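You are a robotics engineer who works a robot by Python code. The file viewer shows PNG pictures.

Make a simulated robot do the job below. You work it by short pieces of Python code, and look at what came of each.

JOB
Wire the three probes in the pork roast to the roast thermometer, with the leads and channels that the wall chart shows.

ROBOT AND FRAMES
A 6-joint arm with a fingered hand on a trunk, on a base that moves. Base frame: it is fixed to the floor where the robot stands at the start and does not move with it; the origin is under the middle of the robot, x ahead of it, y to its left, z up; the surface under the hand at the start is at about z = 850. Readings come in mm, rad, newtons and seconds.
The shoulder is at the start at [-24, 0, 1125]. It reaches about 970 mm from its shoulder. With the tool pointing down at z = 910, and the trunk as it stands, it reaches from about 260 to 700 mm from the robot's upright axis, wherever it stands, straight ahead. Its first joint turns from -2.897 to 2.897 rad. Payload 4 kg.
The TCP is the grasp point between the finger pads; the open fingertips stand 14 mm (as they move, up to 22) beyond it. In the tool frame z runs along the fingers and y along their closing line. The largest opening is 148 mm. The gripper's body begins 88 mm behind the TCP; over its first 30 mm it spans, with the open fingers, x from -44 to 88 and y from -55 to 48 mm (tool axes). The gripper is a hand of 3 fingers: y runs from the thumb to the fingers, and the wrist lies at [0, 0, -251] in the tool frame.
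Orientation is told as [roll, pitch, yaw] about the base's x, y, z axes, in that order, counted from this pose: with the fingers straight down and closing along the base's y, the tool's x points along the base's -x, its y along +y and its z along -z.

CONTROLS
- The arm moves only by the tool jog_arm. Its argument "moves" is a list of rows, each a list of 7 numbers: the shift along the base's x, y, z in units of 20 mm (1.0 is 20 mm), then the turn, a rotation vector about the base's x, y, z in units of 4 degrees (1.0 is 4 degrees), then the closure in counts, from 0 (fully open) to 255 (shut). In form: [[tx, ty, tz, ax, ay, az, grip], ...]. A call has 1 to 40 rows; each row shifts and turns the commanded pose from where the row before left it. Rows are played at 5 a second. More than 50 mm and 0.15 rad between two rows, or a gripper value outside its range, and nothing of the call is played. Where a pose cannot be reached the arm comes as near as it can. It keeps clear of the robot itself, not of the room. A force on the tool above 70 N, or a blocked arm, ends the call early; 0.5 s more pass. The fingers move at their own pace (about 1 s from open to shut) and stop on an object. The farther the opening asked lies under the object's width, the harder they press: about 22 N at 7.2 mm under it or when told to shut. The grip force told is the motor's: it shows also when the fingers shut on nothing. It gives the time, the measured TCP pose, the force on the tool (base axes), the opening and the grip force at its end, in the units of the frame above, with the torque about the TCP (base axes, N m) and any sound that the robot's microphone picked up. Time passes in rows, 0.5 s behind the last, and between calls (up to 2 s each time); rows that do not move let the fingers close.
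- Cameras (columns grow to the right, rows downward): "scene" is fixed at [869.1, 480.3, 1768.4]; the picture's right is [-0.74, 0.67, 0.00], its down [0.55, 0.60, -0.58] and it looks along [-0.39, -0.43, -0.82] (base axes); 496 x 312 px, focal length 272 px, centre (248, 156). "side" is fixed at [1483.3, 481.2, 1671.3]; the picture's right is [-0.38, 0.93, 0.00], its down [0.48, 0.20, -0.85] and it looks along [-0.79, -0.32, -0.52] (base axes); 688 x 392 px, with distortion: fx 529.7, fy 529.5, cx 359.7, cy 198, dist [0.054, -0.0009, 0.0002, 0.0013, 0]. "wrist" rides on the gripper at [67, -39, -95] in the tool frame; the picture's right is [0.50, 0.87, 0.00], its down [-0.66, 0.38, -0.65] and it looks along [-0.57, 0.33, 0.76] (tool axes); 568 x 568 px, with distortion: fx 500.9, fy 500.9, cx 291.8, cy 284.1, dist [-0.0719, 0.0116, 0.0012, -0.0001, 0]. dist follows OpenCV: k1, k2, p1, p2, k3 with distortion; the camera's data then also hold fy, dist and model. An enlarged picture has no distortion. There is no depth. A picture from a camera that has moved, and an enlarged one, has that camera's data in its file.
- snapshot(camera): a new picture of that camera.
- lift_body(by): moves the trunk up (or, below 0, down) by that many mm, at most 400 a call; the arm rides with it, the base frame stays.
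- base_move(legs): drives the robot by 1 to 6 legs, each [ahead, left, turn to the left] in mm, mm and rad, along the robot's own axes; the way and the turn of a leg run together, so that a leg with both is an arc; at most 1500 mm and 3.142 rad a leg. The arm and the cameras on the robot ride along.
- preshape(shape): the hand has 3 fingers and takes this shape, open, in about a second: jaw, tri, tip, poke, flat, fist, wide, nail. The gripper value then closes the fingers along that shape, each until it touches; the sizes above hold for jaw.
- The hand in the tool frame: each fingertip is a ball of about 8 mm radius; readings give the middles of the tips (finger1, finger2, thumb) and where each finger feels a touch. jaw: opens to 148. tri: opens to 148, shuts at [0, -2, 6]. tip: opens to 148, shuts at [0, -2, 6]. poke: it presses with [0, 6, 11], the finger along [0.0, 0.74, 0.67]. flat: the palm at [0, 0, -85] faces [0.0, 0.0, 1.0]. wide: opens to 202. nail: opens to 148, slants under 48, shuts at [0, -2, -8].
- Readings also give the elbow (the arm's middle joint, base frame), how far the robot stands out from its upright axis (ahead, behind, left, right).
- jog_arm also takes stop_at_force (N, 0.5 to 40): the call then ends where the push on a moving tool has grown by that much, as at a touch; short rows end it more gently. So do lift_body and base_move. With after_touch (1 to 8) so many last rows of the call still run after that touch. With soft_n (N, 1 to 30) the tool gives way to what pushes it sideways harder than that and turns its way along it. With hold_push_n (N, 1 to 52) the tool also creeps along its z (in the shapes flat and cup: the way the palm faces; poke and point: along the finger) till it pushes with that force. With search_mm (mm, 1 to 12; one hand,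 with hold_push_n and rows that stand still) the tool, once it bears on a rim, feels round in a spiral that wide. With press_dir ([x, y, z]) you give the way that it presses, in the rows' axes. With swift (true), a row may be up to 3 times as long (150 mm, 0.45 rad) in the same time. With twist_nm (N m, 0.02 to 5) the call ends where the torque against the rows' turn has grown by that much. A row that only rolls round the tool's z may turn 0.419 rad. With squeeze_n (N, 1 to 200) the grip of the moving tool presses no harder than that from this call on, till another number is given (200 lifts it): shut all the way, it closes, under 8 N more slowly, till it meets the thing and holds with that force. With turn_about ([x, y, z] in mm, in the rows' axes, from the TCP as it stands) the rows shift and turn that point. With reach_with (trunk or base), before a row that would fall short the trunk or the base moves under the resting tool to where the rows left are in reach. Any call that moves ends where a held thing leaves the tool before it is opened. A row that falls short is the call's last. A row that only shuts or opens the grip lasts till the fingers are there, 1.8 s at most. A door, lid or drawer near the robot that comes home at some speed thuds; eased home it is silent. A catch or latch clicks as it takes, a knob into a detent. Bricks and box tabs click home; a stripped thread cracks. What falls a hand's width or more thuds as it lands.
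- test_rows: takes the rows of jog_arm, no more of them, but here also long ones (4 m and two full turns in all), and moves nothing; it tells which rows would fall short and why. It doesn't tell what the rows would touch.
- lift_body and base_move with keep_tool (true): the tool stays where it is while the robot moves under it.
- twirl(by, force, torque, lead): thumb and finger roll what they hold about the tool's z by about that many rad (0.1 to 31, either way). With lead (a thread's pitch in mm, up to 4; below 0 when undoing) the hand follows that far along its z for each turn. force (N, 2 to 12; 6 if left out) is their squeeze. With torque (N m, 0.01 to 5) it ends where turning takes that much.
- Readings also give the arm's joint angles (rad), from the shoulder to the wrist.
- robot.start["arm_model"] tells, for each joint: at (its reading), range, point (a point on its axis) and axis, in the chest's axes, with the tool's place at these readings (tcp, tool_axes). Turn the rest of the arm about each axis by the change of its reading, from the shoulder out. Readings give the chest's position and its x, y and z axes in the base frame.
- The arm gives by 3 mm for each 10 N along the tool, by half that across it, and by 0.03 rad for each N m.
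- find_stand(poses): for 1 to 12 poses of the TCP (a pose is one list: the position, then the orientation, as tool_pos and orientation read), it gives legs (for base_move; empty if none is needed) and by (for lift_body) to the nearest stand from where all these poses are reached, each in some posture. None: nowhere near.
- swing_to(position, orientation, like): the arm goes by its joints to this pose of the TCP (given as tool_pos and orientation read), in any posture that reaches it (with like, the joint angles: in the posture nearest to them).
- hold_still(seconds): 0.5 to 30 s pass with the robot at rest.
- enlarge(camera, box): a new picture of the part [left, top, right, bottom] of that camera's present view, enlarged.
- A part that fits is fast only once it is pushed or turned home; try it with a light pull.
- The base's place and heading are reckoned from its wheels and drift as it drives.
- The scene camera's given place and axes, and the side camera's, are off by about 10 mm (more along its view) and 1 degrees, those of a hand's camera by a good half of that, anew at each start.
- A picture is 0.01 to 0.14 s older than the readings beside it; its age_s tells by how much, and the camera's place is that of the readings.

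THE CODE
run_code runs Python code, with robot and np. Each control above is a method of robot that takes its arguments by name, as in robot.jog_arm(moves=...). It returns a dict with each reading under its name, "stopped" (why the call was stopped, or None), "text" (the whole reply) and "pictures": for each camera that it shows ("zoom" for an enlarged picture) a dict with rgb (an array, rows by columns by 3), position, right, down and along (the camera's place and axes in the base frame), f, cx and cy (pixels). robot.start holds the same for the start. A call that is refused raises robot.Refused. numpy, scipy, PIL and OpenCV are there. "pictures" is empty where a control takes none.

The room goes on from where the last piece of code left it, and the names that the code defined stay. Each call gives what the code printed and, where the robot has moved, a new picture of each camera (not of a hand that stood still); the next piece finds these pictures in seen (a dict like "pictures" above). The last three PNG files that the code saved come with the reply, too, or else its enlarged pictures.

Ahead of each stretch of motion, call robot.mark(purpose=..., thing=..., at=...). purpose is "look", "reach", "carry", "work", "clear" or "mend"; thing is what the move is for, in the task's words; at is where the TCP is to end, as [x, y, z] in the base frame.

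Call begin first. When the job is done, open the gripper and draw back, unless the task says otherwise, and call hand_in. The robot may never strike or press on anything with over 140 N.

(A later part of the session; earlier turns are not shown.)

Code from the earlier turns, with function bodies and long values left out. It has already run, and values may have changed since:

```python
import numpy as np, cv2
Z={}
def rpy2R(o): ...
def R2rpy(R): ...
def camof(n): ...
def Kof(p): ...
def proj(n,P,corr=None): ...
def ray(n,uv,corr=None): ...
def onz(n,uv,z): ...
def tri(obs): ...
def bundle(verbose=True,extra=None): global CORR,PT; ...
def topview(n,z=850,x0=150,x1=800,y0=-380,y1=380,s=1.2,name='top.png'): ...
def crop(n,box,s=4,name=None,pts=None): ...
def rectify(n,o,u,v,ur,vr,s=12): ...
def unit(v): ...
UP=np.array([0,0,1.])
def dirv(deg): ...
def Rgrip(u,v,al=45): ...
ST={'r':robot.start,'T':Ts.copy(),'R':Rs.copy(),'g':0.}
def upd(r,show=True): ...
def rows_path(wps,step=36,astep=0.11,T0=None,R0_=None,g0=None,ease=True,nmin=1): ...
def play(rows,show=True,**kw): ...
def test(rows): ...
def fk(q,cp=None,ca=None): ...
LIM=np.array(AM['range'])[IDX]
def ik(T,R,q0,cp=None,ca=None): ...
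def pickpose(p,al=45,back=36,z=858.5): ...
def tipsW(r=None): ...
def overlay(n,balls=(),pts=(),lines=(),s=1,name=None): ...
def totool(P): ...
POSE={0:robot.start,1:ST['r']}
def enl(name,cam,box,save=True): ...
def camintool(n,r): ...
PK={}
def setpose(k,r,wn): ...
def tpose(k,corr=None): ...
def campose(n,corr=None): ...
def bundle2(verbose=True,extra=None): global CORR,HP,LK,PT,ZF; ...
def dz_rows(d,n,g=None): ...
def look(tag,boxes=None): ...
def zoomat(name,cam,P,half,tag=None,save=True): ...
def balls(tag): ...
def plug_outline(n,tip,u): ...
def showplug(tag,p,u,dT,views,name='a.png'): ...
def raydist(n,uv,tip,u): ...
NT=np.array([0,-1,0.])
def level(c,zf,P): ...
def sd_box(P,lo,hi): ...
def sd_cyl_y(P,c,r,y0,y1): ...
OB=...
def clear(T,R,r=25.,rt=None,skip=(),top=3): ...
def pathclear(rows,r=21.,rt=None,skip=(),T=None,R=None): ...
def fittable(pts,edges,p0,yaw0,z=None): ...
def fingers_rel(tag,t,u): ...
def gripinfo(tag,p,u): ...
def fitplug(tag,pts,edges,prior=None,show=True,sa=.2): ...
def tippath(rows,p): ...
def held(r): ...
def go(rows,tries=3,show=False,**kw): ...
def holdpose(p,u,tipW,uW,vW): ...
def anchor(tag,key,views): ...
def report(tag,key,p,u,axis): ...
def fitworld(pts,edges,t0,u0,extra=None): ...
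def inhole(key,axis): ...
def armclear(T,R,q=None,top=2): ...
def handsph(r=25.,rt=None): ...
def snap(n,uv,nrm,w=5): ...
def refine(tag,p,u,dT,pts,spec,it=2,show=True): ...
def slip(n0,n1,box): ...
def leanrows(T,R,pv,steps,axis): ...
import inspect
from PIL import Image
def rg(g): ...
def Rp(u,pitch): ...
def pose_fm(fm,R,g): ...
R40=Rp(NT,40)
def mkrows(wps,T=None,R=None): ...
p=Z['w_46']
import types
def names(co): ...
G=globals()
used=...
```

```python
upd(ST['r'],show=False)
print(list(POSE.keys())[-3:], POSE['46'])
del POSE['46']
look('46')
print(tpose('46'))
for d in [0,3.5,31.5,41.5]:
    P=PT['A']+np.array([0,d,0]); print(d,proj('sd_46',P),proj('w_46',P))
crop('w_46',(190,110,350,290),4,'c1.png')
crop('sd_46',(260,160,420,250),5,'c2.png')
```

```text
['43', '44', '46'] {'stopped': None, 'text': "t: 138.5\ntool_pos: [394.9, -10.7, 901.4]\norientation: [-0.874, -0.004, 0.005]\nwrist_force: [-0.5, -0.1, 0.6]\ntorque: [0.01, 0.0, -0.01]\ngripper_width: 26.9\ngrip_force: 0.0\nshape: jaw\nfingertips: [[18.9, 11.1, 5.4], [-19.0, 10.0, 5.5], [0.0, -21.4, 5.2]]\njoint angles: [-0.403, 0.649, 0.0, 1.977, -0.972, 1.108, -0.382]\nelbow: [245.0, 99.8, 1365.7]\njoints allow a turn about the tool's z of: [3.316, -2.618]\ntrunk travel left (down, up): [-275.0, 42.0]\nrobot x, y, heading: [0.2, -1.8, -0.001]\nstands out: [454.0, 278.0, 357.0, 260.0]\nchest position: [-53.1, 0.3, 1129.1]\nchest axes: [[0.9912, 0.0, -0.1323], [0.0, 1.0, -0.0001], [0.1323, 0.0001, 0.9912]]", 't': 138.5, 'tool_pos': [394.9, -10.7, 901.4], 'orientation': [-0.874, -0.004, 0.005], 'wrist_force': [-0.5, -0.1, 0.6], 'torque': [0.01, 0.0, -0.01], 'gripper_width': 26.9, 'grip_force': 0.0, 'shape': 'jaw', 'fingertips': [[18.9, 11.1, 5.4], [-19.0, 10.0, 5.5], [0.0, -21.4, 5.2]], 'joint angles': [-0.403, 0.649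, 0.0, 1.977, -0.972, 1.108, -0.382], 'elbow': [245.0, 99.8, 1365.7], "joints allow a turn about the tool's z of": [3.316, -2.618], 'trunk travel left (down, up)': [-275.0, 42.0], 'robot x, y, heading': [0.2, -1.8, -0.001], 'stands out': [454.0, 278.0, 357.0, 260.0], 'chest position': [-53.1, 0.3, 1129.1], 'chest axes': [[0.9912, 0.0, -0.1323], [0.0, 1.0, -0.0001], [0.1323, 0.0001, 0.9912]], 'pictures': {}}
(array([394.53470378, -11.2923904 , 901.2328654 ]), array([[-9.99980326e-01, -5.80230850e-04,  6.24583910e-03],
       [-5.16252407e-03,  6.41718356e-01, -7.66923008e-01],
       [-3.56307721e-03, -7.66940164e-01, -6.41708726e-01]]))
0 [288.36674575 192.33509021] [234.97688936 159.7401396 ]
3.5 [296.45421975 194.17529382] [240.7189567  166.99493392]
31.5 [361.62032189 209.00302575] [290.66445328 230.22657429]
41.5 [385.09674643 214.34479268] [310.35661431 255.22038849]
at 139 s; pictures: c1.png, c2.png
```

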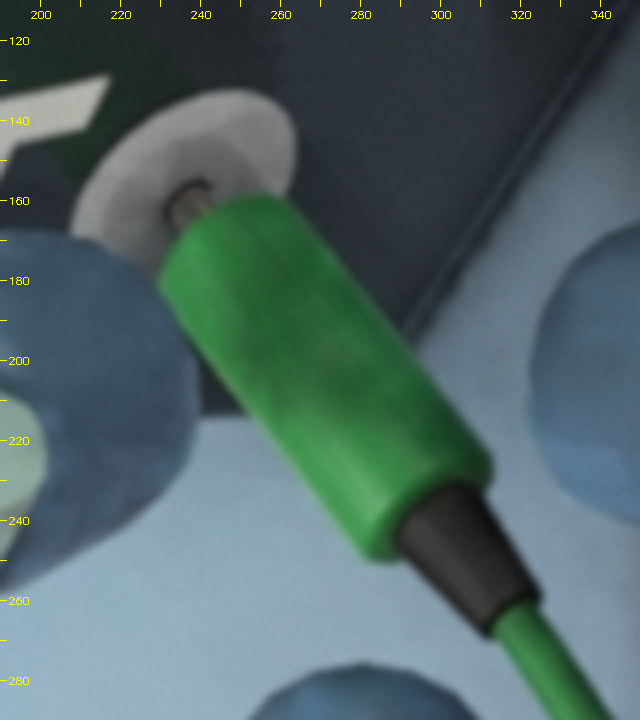

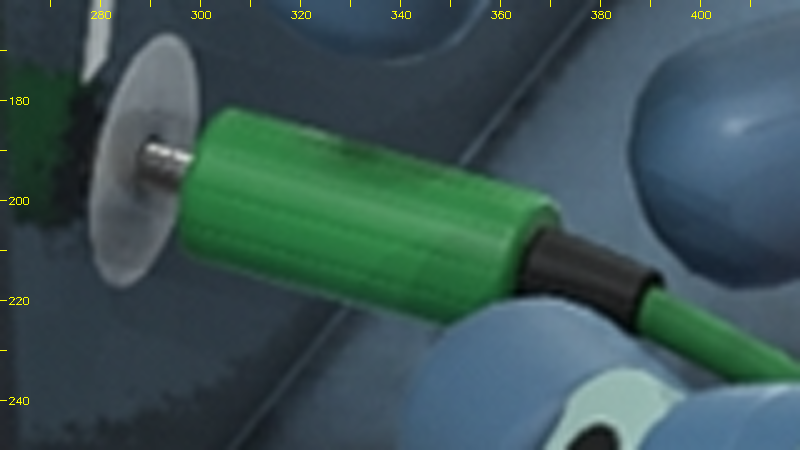

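```python
for nm,a,b in [('sock',(237,160),(289.5,192)),('front',(246,171),(302,196)),('rear',(299,237),(366,213)),('bootend',(317.5,263),(389,220))]:
    print(nm,tri([('w_46',a),('sd_46',b)]))
print(balls('46'))
```

```text
sock [394.15072768 -50.99447465 889.88613241]
front [394.24595726 -45.69128812 889.53252968]
rear [394.81372679 -17.62044857 888.60402465]
bootend [395.46212335  -7.70408883 888.35509638]
[(array([375.66236259,  -8.4082726 , 889.1872603 ]), 8), (array([413.56287979,  -8.99519543, 890.10176423]), 8), (array([394.57959909, -29.01316285, 914.30849954]), 8)]
at 139 s; pictures: none, as the robot has not moved
```

```python
ST['T'],ST['R']=tpose('46')
Ta=pose_fm([394.9,-10.0,889.6],R40,228)
Tb=pose_fm([394.9,-11.0,889.6],R40,234)
wps=[(Ta,R40,226),(Tb,R40,246),(Tb,R40,246)]
for k in range(1,5): wps.append((Tb+np.array([-0.05*k,-2.0*k,0.25*k]),R40,246))
rows=mkrows(wps)
robot.mark(purpose='work',thing='green lead plug into channel A',at=[float(x) for x in wps[-1][0]])
r=go(rows,squeeze_n=5,stop_at_force=14)
print(r['text'][:400])
look('47')
zoomat('sd_47','side',PT['A']+np.array([0,25,5]),28)
```

```text
STOPPED stopped in row 6: the held thing left the tool; the commanded pose is now the measured one
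t 141.3 pos [395.4, -11.0, 899.8] F [1.0, 2.1, 0.4] grip 4.5 7.3 [[8.3, 3.3, 4.9], [-8.3, 4.0, 4.2], [-0.9, -6.4, 4.0]] touch [[4.9, 3.5, 10.7], [-4.0, 2.8, 9.2], None] 
t 143.0 pos [395.5, -14.1, 900.5] F [0.0, 11.2, 3.6] grip 0.1 5.3 [[9.1, 6.4, 6.4], [-8.8, 7.5, 5.7], [0.0, -9.9, 6.1]] touch [[5.8, 7.2, 10.1], [-5.6, 6.2, 9.1], None] 
t: 143.0
tool_pos: [395.5, -14.1, 900.5]
orientation: [-0.869, -0.001, -0.003]
wrist_force: [0.0, 11.2, 3.6]
torque: [0.11, 0.01, -0.03]
gripper_width: 5.3
grip_force: 0.1
shape: jaw
fingertips: [[9.1, 6.4, 6.4], [-8.8, 7.5, 5.7], [0.0, -9.9, 6.1]]
touch: [[5.8, 7.2, 10.1], [-5.6, 6.2, 9.1], -]
joint angles: [-0.393, 0.646, 0.0, 1.981, -0.974, 1.1, -0.382]
elbow: [244.7, 96.8, 1366.7]
joints allow
at 143 s; pictures: scene, wrist, side, sd_47.png
```

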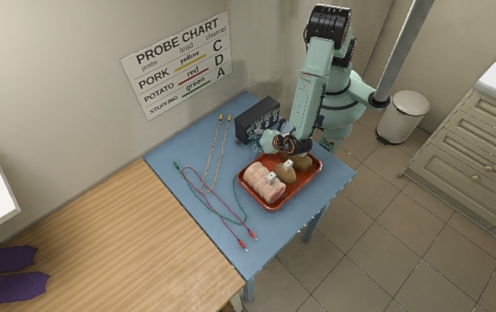

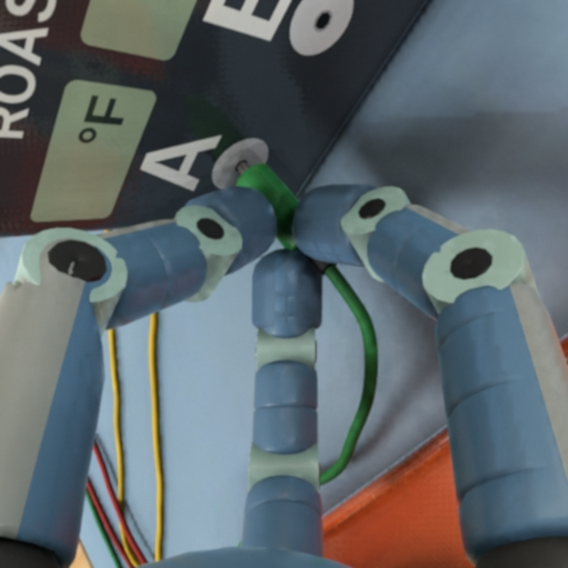

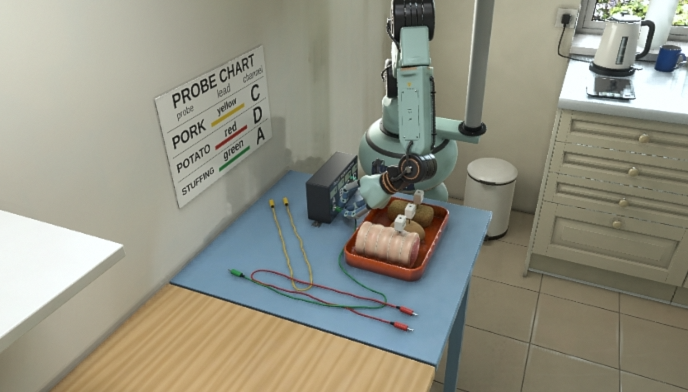

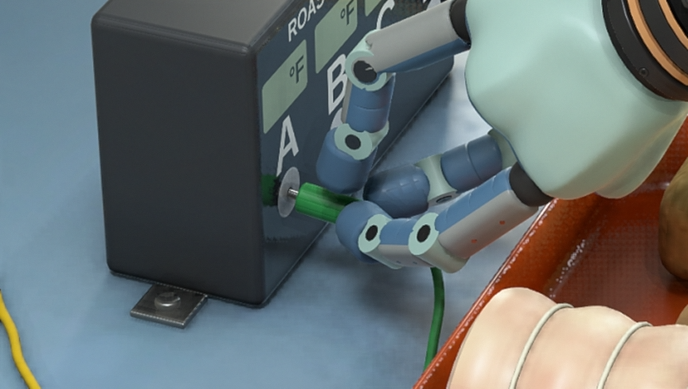

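```python
crop('sd_47',(260,160,420,250),5,'c2.png')
crop('w_47',(190,110,350,290),4,'c1.png')
print(balls('47'))
```

```text
[(array([385.81305631, -15.35871652, 891.73155123]), 8), (array([403.71659224, -14.14970581, 891.39734388]), 8), (array([394.85476409, -25.67839516, 904.39416364]), 8)]
at 143 s; pictures: c2.png, c1.png
```

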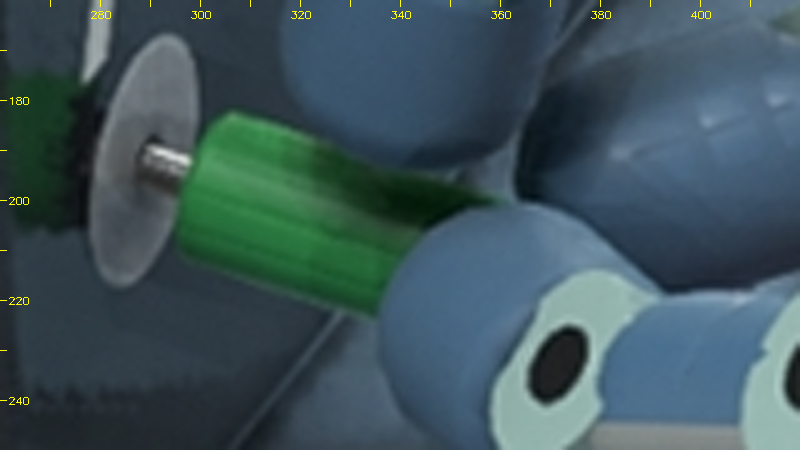

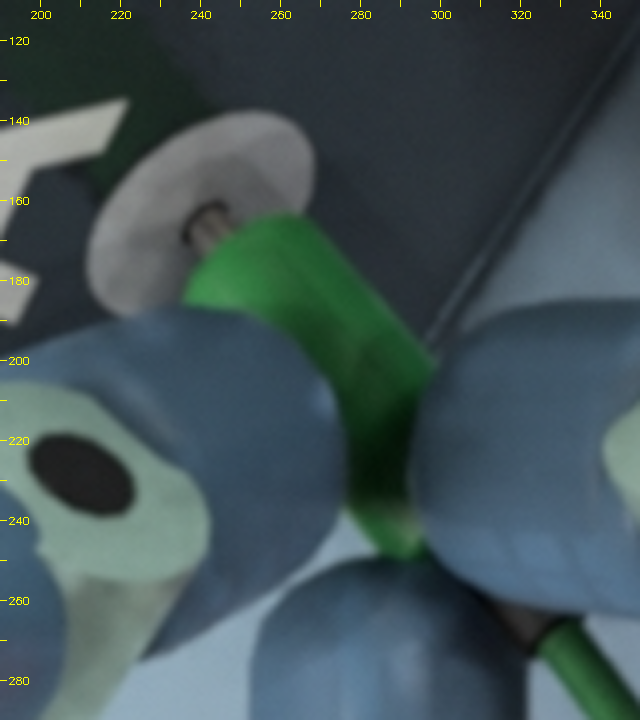

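```python
rows=[[0,-0.01,0.045,0,0,0,246],[0,-0.015,0.045,0,0,0,246],[0,0,0,0,0,0,246],[0,0,0,0,0,0,246],[0,0,0,0,0,0,246]]
r=play(rows,show=False)
print(r['text'][:420])
look('48')
zoomat('sd_48','side',PT['A']+np.array([0,25,5]),28,save=False)
crop('sd_48',(260,160,420,250),5,'c2.png')
```

```text
t: 144.5
tool_pos: [394.7, -19.2, 902.3]
orientation: [-0.873, -0.002, -0.004]
wrist_force: [0.2, -1.5, 0.2]
mean force: [0.21, -0.02, 0.44]
torque: [0.03, 0.0, 0.0]
gripper_width: 5.3
grip_force: 0.0
shape: jaw
fingertips: [[10.6, 4.8, 6.0], [-11.3, 5.8, 7.3], [0.0, -9.9, 6.1]]
touch: [[4.5, 7.0, 9.0], [-5.7, 7.0, 7.8], -]
joint angles: [-0.386, 0.644, 0.0, 1.986, -0.981, 1.101, -0.382]
elbow: [249.3, 96.7, 1369.4]
at 144 s; pictures: scene, wrist, side, c2.png
```

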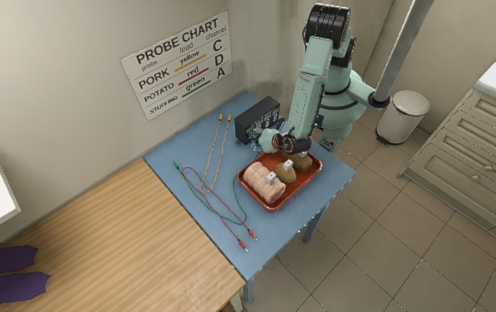

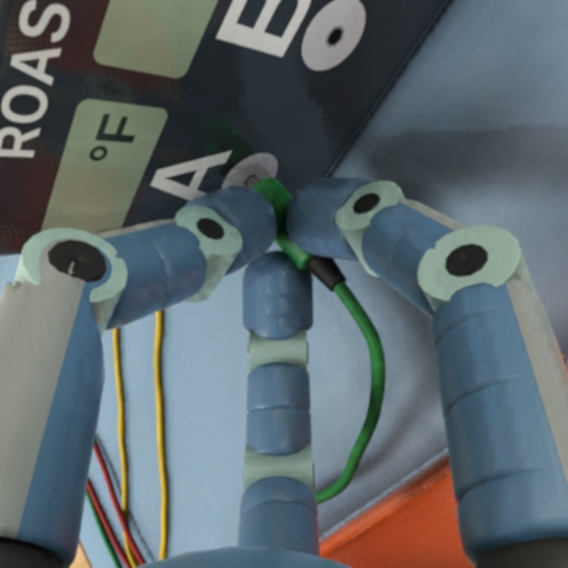

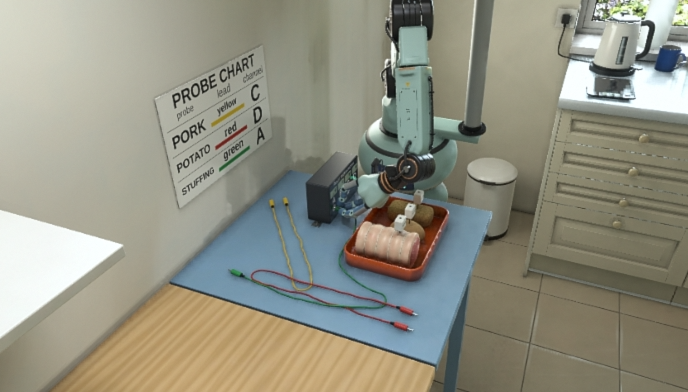

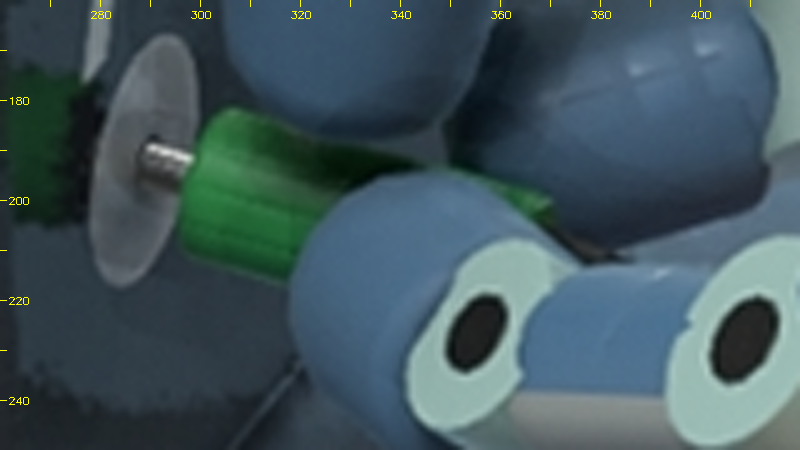

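```python
ST['T'],ST['R']=tpose('48')
R38=Rp(NT,38)
Ta=ST['T']+np.array([0,1.0,0.5])
Tb=pose_fm([394.9,-10.5,896.3],R38,232)
Tc=pose_fm([394.9,-9.8,896.3],R38,248)
print(ST['T'],Tb,Tc,clear(Tc,R38,r=10))
rows=mkrows([(Ta,ST['R'],230),((Ta+Tb)/2,R38,224),(Tb,R38,232),(Tc,R38,255),(Tc,R38,255)])
robot.mark(purpose='mend',thing='green lead plug at channel A',at=[float(x) for x in Tc])
r=go(rows,squeeze_n=6)
look('49')
print(balls('49'))
zoomat('sd_49','side',PT['A']+np.array([0,25,5]),28,save=False)
crop('sd_49',(260,150,440,260),4,'c2.png')
crop('w_49',(190,110,370,300),4,'c1.png')
```

```text
[394.54403864 -19.4985944  902.25212733] [394.9        -10.18771434 905.64590805] [394.9         -8.12901315 903.90684984] [(12.2, 'tray', 'f1mid'), (20.9, 'potato', 'palm'), (24.8, 'therm', 'tdist')]
t 146.0 pos [394.8, -8.7, 902.8] F [-0.2, 1.1, 1.0] grip 2.7 0.0 [[8.0, 6.1, 7.0], [-8.3, 4.5, 7.1], [-0.4, -5.9, 6.5]] touch None 
[(array([386.49568634, -10.63281464, 893.59280432]), 8), (array([402.79974827, -11.63180954, 894.7926266 ]), 8), (array([394.92334024, -17.5687566 , 903.37428472]), 8)]
at 146 s; pictures: scene, wrist, side, c2.png, c1.png
```

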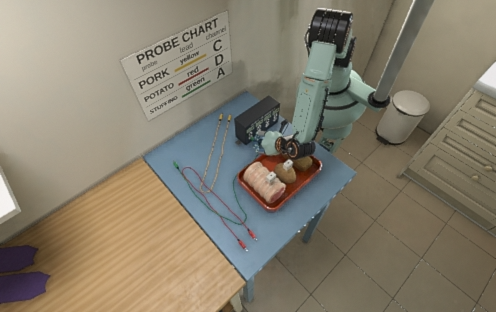

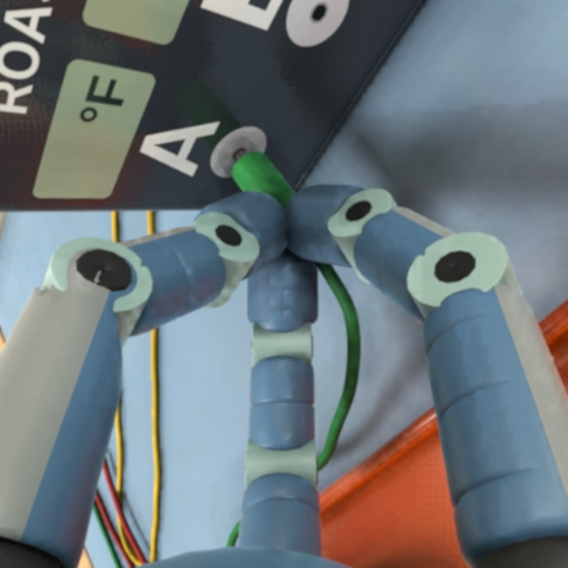

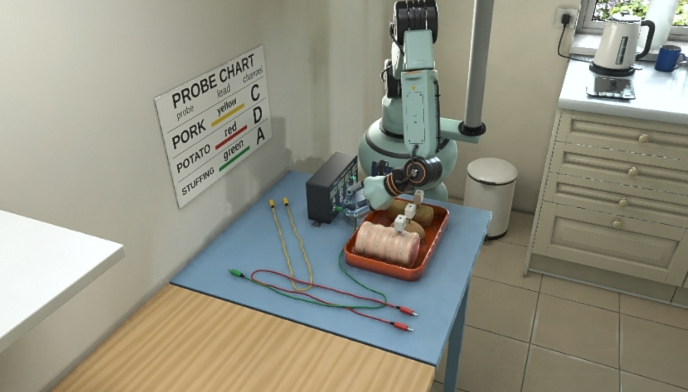

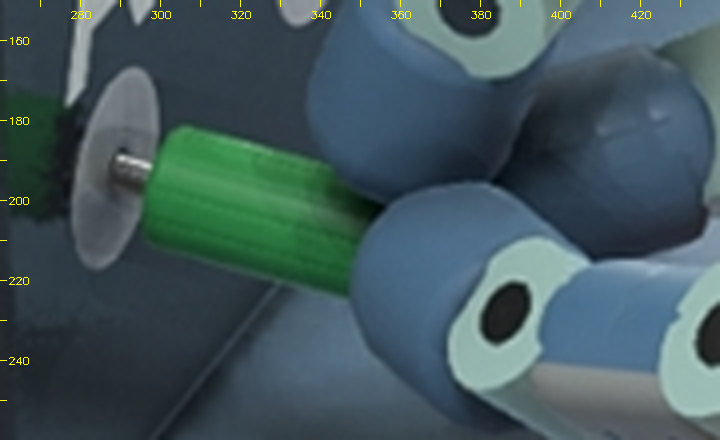

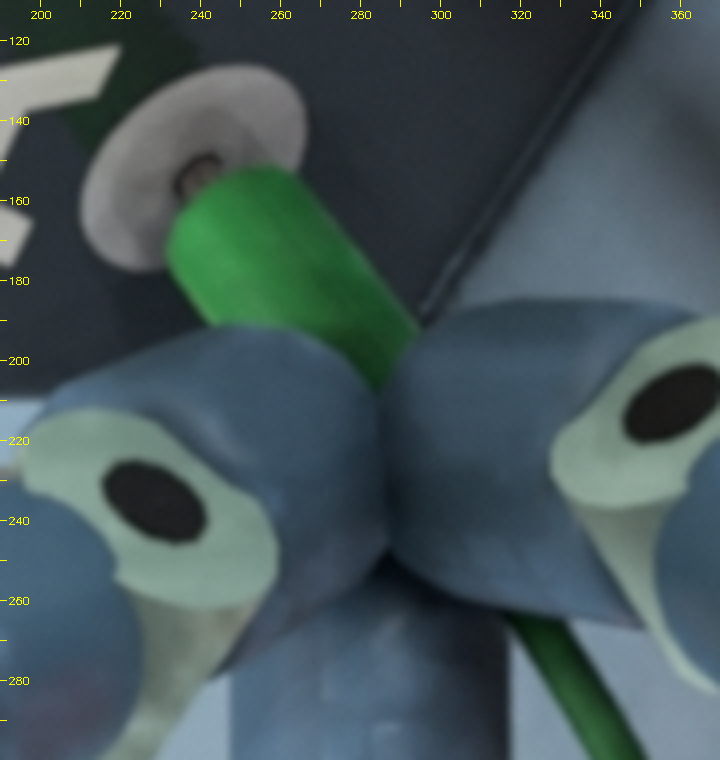

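```python
rows=[[0,-0.075,0.085,0,0,0,255]]+[[0,-0.1,0.012,0,0,0,255]]*6+[[0,0,0,0,0,0,255]]*0
robot.mark(purpose='work',thing='green lead plug into channel A',at=[394.8,-17.5,905.0])
r=play(rows,show=False,squeeze_n=12,stop_at_force=16)
print(r['stopped']);print(r['text'][:520])
look('50')
print(balls('50'))
zoomat('sd_50','side',PT['A']+np.array([0,25,5]),28,save=False)
crop('sd_50',(260,150,440,260),4,'c2.png')
crop('w_50',(190,110,370,300),4,'c1.png')
```

```text
None
t: 147.8
tool_pos: [394.3, -15.9, 907.3]
orientation: [-0.9, 0.0, 0.005]
wrist_force: [-1.7, 13.8, -0.9]
torque: [0.23, 0.03, -0.02]
gripper_width: 0.0
grip_force: 11.3
shape: jaw
fingertips: [[6.9, 7.3, 7.2], [-7.5, 5.8, 6.7], [0.4, -3.2, 5.1]]
touch: [[4.2, 7.1, 13.0], [-4.9, 7.3, 11.2], -]
joint angles: [-0.4, 0.649, 0.0, 1.979, -0.984, 1.133, -0.379]
elbow: [243.6, 98.5, 1366.7]
joints allow a turn about the tool's z of: [3.316, -2.618]
trunk travel left (down, up): [-275.0, 42.0]
robot x, y, heading: [0.2, -1.
[(array([387.25417122, -17.47324987, 896.52406839]), 8), (array([401.65696447, -17.94588301, 898.00601456]), 8), (array([393.779542  , -22.31508066, 906.05749437]), 8)]
at 148 s; pictures: scene, wrist, side, c2.png, c1.png
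```

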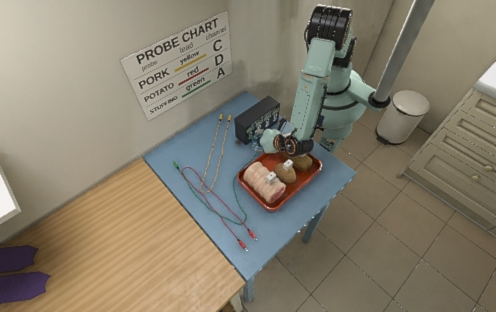

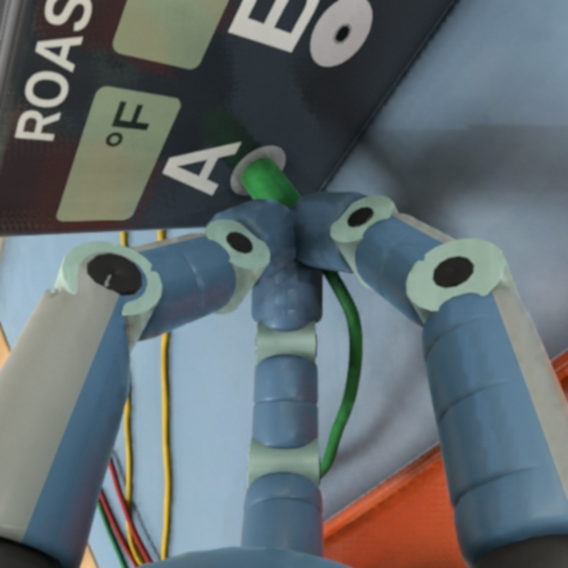

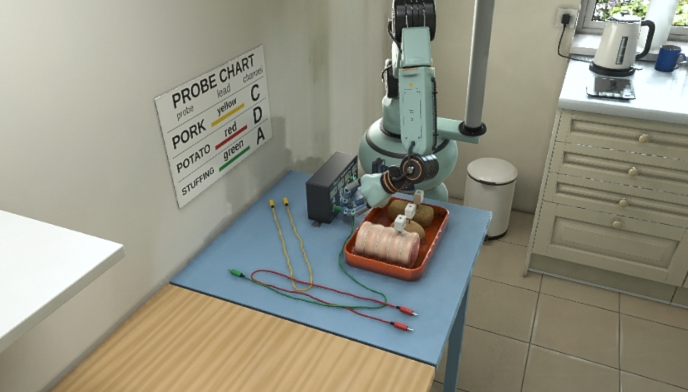

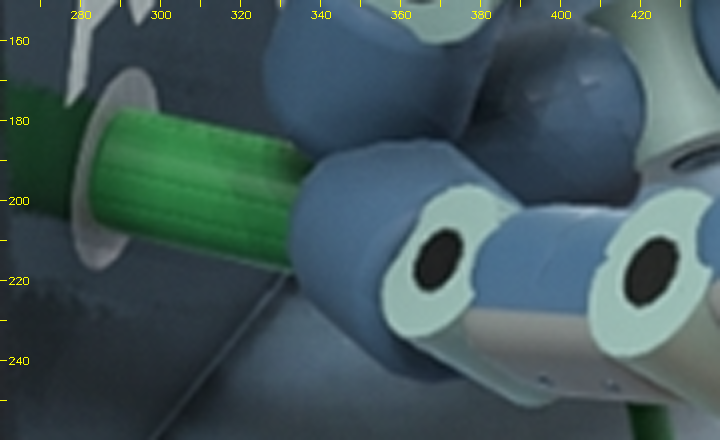

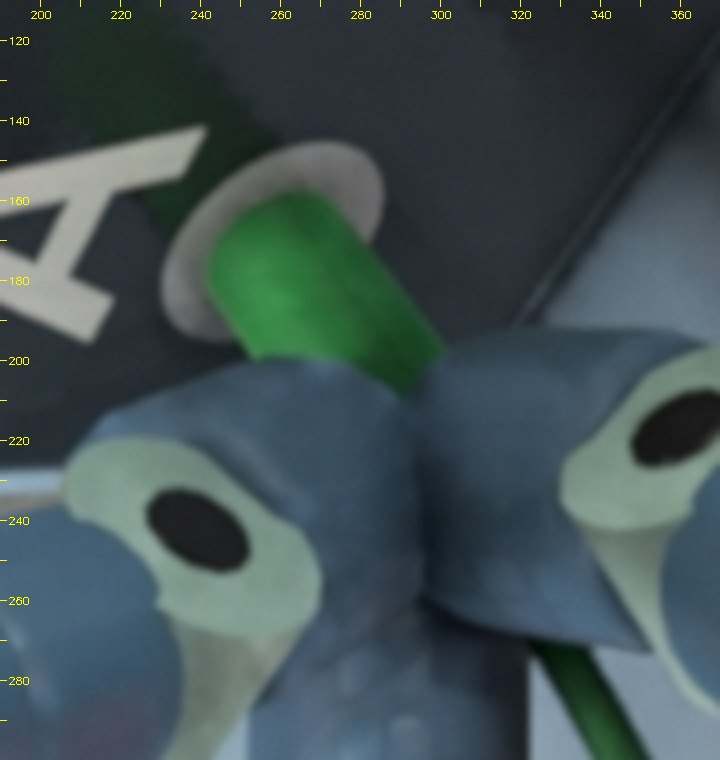

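```python
print(r['text'][500:])
print([k for k in r.keys()])
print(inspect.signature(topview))
enl('s_all','scene',[140,85,340,285])
enl('sd_all','side',[215,140,455,350])
print({k:np.round(v,1) for k,v in PT.items()})
print(OB.keys())
```

```text
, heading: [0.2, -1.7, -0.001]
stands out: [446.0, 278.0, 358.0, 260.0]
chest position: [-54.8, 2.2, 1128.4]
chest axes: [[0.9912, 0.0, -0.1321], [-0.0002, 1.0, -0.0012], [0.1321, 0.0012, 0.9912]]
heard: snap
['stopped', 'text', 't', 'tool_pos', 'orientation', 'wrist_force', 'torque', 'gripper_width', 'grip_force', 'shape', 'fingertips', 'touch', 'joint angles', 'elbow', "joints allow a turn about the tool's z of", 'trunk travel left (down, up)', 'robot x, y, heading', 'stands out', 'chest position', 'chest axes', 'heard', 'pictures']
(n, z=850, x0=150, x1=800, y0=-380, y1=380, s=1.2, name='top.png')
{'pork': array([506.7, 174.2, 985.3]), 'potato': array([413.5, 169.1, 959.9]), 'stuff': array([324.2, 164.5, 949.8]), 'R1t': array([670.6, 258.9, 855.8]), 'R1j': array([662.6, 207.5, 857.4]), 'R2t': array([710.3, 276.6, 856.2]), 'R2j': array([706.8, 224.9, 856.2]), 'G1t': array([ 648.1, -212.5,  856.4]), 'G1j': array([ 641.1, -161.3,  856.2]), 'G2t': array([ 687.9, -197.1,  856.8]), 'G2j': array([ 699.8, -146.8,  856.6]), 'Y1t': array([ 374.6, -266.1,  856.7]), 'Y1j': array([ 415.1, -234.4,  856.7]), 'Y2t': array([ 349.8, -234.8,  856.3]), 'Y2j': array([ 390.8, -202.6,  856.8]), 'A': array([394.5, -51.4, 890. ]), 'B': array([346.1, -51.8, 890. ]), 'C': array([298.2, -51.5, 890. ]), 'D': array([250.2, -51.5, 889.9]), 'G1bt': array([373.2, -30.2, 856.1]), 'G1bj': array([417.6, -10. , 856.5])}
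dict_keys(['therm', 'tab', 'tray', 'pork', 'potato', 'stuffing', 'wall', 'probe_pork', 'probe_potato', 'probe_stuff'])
at 148 s; pictures: s_all.png, sd_all.png
```

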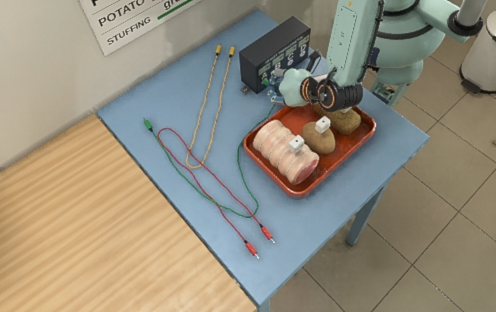

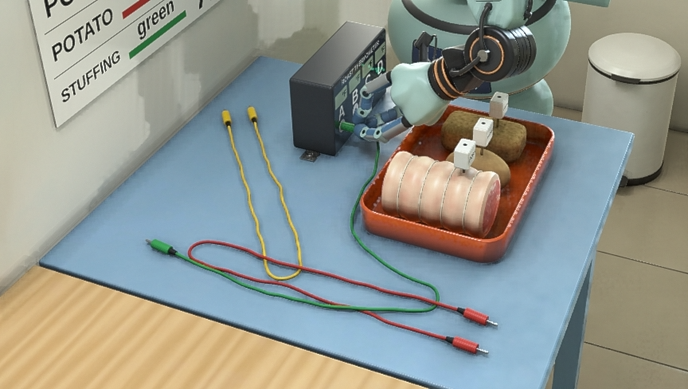

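```python
topview('sd_all',z=852,x0=200,x1=800,y0=-320,y1=340,s=1.3,name='top.png')
enl('sd_x1','side',[300,270,400,330])
enl('sd_x2','side',[340,280,430,335])
```

```text
at 148 s; pictures: top.png, sd_x1.png, sd_x2.png
```

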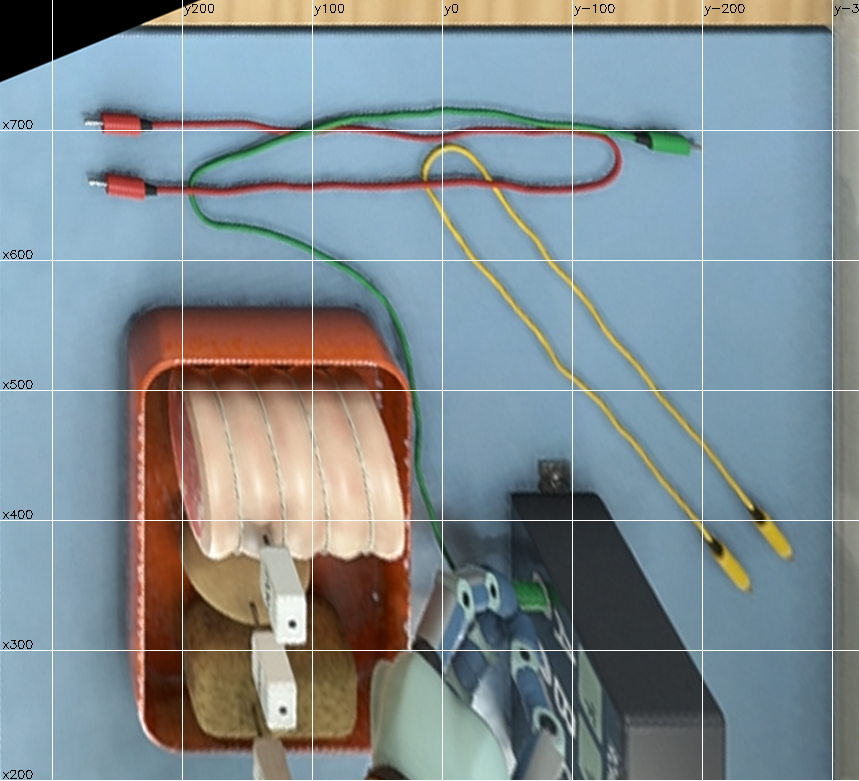

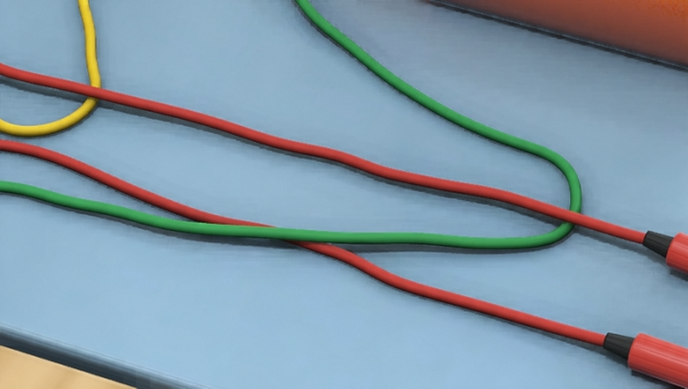

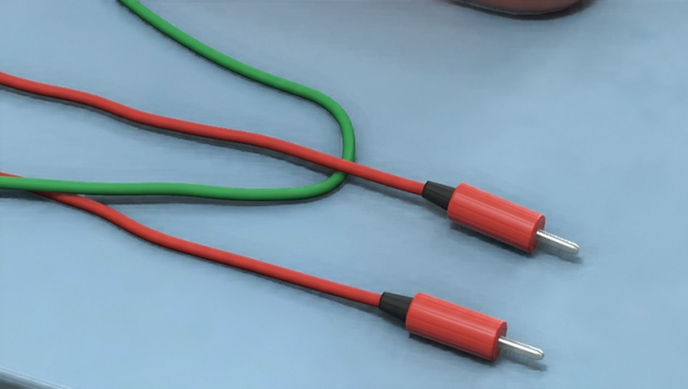

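```python
for k in list(POSE.keys())[-20:]:
    q=POSE[k]; T_,R_=tpose(k)
    print(k,q['t'],T_.round(1),'pitch %.1f yaw %.1f'%(np.degrees(np.arcsin(-R_[2,2])),np.degrees(np.arctan2(R_[1,2],R_[0,2]))),q['wrist_force'],q['gripper_width'],q['grip_force'],q['fingertips'],[b[0].round(1).tolist() for b in balls(k)[:2]])
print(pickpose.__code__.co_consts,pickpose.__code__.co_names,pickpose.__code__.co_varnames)
Pm=np.array([657,245,856.5])
zoomat('sd_R1','side',Pm,28); zoomat('s_R1','scene',Pm,22)
```

```text
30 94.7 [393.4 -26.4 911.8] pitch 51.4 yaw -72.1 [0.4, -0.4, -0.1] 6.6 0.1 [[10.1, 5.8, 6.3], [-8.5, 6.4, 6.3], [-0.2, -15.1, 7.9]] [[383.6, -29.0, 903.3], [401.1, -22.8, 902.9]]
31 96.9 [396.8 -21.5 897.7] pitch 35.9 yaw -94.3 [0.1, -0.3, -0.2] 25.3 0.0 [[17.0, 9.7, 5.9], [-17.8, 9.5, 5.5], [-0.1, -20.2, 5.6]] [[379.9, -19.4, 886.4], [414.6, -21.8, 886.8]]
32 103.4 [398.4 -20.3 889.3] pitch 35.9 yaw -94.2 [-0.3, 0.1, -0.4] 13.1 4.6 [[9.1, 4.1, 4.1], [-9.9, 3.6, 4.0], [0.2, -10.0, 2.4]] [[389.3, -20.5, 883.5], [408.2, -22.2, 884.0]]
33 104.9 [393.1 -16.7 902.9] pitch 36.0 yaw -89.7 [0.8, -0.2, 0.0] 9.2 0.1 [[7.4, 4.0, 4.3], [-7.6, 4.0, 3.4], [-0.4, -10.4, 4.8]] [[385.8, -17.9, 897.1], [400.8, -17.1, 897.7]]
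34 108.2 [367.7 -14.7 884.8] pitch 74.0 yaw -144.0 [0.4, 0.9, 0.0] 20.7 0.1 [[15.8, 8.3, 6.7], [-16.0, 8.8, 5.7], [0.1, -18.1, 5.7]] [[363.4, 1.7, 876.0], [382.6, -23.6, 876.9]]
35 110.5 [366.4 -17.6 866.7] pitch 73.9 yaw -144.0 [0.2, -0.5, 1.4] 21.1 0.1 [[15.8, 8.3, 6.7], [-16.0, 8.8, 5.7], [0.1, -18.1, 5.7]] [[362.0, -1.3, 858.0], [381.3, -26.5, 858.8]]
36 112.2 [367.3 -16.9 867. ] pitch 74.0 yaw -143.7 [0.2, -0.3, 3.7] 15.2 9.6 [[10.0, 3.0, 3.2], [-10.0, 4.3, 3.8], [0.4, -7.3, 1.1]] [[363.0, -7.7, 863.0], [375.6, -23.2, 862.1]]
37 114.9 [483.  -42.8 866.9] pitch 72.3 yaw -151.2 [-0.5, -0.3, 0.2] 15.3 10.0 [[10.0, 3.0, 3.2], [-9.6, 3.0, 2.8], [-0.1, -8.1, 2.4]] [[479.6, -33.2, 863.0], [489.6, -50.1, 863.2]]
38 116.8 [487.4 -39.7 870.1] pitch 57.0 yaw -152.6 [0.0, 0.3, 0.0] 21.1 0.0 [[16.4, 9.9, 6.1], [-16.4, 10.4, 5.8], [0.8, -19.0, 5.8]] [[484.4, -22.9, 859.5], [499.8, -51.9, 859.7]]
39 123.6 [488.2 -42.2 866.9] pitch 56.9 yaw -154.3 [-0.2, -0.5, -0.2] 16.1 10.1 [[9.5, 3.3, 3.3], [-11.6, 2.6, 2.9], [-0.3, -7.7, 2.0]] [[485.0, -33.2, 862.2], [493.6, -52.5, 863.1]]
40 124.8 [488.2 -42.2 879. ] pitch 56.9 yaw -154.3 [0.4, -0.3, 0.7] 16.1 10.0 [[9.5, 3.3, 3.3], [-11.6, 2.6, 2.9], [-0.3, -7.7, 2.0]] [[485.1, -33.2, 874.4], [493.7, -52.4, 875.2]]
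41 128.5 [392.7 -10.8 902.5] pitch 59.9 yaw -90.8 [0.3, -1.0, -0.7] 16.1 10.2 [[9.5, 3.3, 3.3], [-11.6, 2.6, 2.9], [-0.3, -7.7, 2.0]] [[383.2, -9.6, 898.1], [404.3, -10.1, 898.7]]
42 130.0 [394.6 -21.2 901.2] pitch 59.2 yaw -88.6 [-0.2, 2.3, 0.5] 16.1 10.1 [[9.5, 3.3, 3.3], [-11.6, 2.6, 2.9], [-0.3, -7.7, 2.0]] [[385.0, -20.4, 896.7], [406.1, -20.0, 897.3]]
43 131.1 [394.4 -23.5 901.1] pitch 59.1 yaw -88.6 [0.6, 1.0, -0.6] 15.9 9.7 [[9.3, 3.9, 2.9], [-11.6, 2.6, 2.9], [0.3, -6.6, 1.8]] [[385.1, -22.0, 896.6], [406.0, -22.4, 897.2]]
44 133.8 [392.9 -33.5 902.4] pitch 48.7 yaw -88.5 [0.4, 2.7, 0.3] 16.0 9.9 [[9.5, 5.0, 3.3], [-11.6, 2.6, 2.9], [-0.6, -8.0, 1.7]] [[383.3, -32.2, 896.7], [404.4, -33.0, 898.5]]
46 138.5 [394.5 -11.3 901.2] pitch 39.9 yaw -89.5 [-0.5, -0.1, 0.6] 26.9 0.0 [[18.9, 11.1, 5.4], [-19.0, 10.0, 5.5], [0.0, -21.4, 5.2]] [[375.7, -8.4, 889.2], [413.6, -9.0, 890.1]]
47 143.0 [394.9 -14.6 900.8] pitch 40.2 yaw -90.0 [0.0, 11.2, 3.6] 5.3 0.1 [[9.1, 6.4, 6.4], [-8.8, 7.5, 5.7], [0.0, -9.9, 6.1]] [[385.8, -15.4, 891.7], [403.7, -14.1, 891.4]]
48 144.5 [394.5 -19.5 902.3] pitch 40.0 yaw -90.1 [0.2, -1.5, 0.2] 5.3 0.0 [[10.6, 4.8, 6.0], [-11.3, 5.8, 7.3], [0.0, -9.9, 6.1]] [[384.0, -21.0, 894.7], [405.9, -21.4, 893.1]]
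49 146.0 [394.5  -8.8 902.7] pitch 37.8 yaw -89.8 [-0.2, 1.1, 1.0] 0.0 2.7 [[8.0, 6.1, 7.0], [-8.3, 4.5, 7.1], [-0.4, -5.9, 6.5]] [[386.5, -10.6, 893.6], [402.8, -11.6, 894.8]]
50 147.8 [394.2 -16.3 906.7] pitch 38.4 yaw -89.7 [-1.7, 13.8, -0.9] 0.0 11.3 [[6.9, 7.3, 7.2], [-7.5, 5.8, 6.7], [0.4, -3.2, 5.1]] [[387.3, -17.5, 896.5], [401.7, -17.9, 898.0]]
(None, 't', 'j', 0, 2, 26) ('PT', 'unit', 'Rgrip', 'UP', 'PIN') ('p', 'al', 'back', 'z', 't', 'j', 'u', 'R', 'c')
at 148 s; pictures: sd_R1.png, s_R1.png
```

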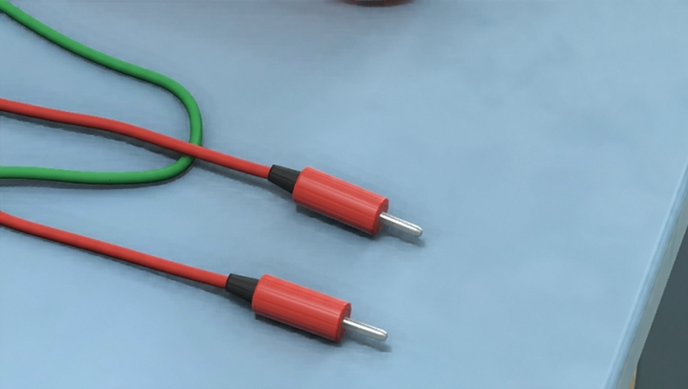

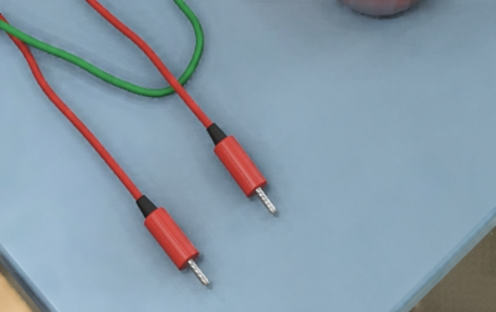

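```python
t1=tri([('sd_R1',(421.5,232)),('s_R1',(275,213))]); j1=tri([('sd_R1',(270,172.5)),('s_R1',(212,126))])
print(t1,j1,np.linalg.norm(t1-j1))
for n,a,b in [('sd_R1',(421.5,232),(270,172.5)),('s_R1',(275,213),(212,126))]:
    print(onz(n,a,ZF),onz(n,b,ZF))
t2=tri([('sd_R1',(386.5,336)),('s_R1',(208,284))]); j2=tri([('sd_R1',(227.5,283)),('s_R1',(141,199))]); print(t2,j2)
PT['R1t'],PT['R1j']=t1,j1
u=unit((t1-j1)*[1,1,0]); print(np.degrees(np.arctan2(u[1],u[0])))
def pick2(tip,u,back=36.5,z=859.6,al=57,g=217):
    R=Rgrip(u,UP,al); fm=np.array(tip,float)-u*back; fm[2]=z
    return pose_fm(fm,R,g),R
TP,RP=pick2(t1,u); print(TP,R2rpy(RP))
print(robot.find_stand(poses=[[*map(float,TP),*map(float,R2rpy(RP))]]))
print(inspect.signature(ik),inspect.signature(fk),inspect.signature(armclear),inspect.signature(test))
```

```text
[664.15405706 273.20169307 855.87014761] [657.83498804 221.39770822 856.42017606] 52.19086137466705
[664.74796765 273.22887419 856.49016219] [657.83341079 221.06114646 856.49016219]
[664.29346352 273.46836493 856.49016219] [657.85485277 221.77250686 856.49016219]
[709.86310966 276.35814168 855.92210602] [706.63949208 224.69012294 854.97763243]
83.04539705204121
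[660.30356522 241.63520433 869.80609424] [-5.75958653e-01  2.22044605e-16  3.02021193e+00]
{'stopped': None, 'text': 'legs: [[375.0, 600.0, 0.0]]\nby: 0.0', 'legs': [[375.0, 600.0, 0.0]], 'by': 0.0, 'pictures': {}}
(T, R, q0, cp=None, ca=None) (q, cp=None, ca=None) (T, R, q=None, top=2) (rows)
at 148 s; pictures: scene, wrist, side
```

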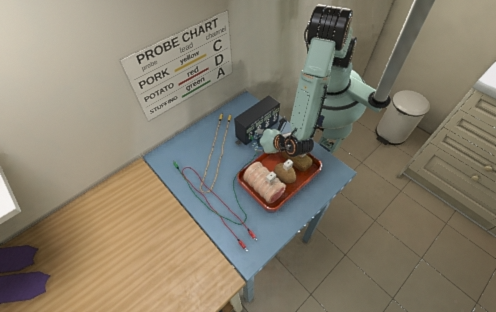

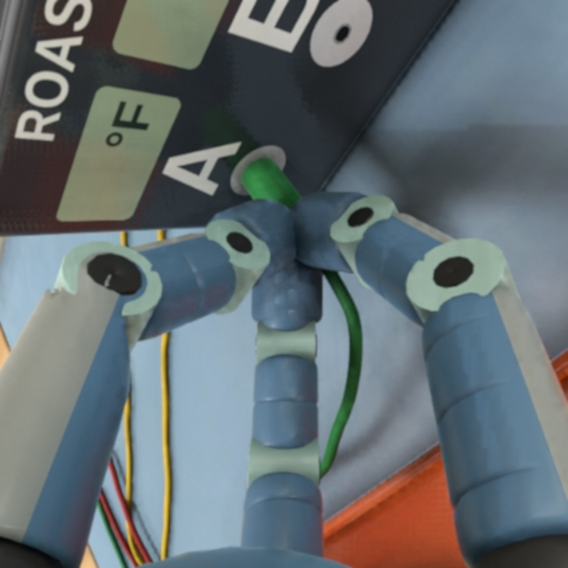

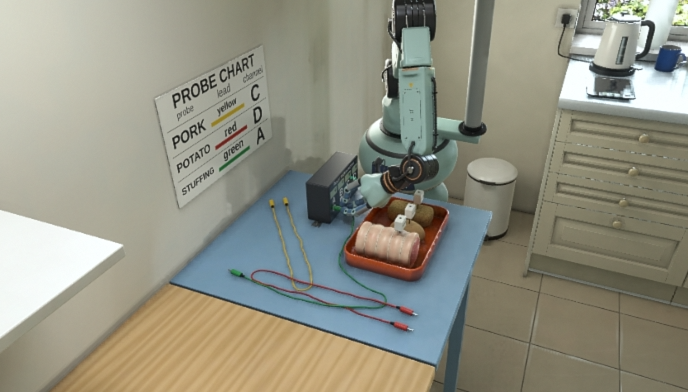

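```python
print(LIM)
q=np.array(ST['r']['joint angles'])
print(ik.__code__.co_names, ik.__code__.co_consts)
for hd in [-90,-45,0,30,50,60,70,83]:
    uu=dirv(hd); T_,R_=pick2(t1,uu)
    out=ik(T_,R_,q); 
    print(hd,out)
    q=np.array(out[0]) if isinstance(out,tuple) else out
```

```text
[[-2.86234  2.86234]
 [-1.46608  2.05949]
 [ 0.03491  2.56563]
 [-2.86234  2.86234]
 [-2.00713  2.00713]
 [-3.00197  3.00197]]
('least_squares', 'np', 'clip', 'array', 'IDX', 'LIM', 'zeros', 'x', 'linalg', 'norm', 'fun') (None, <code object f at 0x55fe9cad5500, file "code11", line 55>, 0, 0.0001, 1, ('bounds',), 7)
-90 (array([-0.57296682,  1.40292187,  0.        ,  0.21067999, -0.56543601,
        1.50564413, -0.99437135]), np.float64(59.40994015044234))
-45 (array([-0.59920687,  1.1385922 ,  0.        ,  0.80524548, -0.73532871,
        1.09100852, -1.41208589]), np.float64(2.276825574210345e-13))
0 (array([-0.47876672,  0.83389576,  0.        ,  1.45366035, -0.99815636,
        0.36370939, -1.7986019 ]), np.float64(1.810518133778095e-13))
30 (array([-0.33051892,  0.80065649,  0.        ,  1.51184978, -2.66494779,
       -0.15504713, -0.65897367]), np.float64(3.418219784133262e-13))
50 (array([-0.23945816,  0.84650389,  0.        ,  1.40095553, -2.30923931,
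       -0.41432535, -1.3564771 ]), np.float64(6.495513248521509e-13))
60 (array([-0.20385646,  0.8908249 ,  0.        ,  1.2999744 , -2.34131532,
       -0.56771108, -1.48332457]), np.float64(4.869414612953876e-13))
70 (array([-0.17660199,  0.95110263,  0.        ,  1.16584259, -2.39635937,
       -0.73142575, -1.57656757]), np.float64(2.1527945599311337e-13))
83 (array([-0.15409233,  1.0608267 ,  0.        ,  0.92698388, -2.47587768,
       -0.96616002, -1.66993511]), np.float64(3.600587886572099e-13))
at 148 s; pictures: none, as the robot has not moved
```

```python
ST['T'],ST['R']=tpose('50')
Tn=ST['T'].copy(); Rn=ST['R'].copy()
def hp(hd,pitch): return Rgrip(dirv(hd),UP,pitch)
wps=[(Tn+[0,10,8],Rn,250),(np.array([410,-5,985.]),hp(-80,50),235),(np.array([520,20,1020.]),hp(-35,68),217),(np.array([630,130,985.]),hp(30,72),217),(TP+[-3,-22,55],hp(78,60),217),(TP+[0,0,20],RP,217)]
rows=rows_path(wps)
print(len(rows))
print(robot.test_rows(moves=rows)['text'])
for hd in [40,60,70,83]:
  for al in [57,65]:
    T_,R_=pick2(t1,dirv(hd),al=al)
    print(hd,al,robot.find_stand(poses=[[*map(float,T_),*map(float,R2rpy(R_))]])['text'].replace('\n',' '))
```

```text
32
would fall short: row 19, 20, 21, 22, 23, 24, 25, 26, 27, 28, 29, 30, 31 (row 19: joint 6 at its end (1 is at the shoulder); short by 16.0 mm and 0.122 rad; another posture of the arm reaches the last pose; with reach_with the robot looks for a place from which the rows are in reach)
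fingertips at the last pose, as now bent (base frame): [[668.0, 233.0, 880.0], [654.0, 236.0, 880.0], [662.0, 241.0, 887.0]]
40 57 legs: [] by: 0.0
40 65 legs: [[0.0, 75.0, 0.0]] by: 0.0
60 57 legs: [[0.0, 75.0, 0.0]] by: 0.0
60 65 legs: [[0.0, 75.0, 0.0]] by: 0.0
70 57 legs: [[0.0, 75.0, 0.0]] by: 0.0
70 65 legs: [[0.0, 75.0, 0.0]] by: 0.0
83 57 legs: [[375.0, 600.0, 0.0]] by: 0.0
83 65 legs: [[375.0, 600.0, 0.0]] by: 0.0
at 148 s; pictures: scene, wrist, side
```

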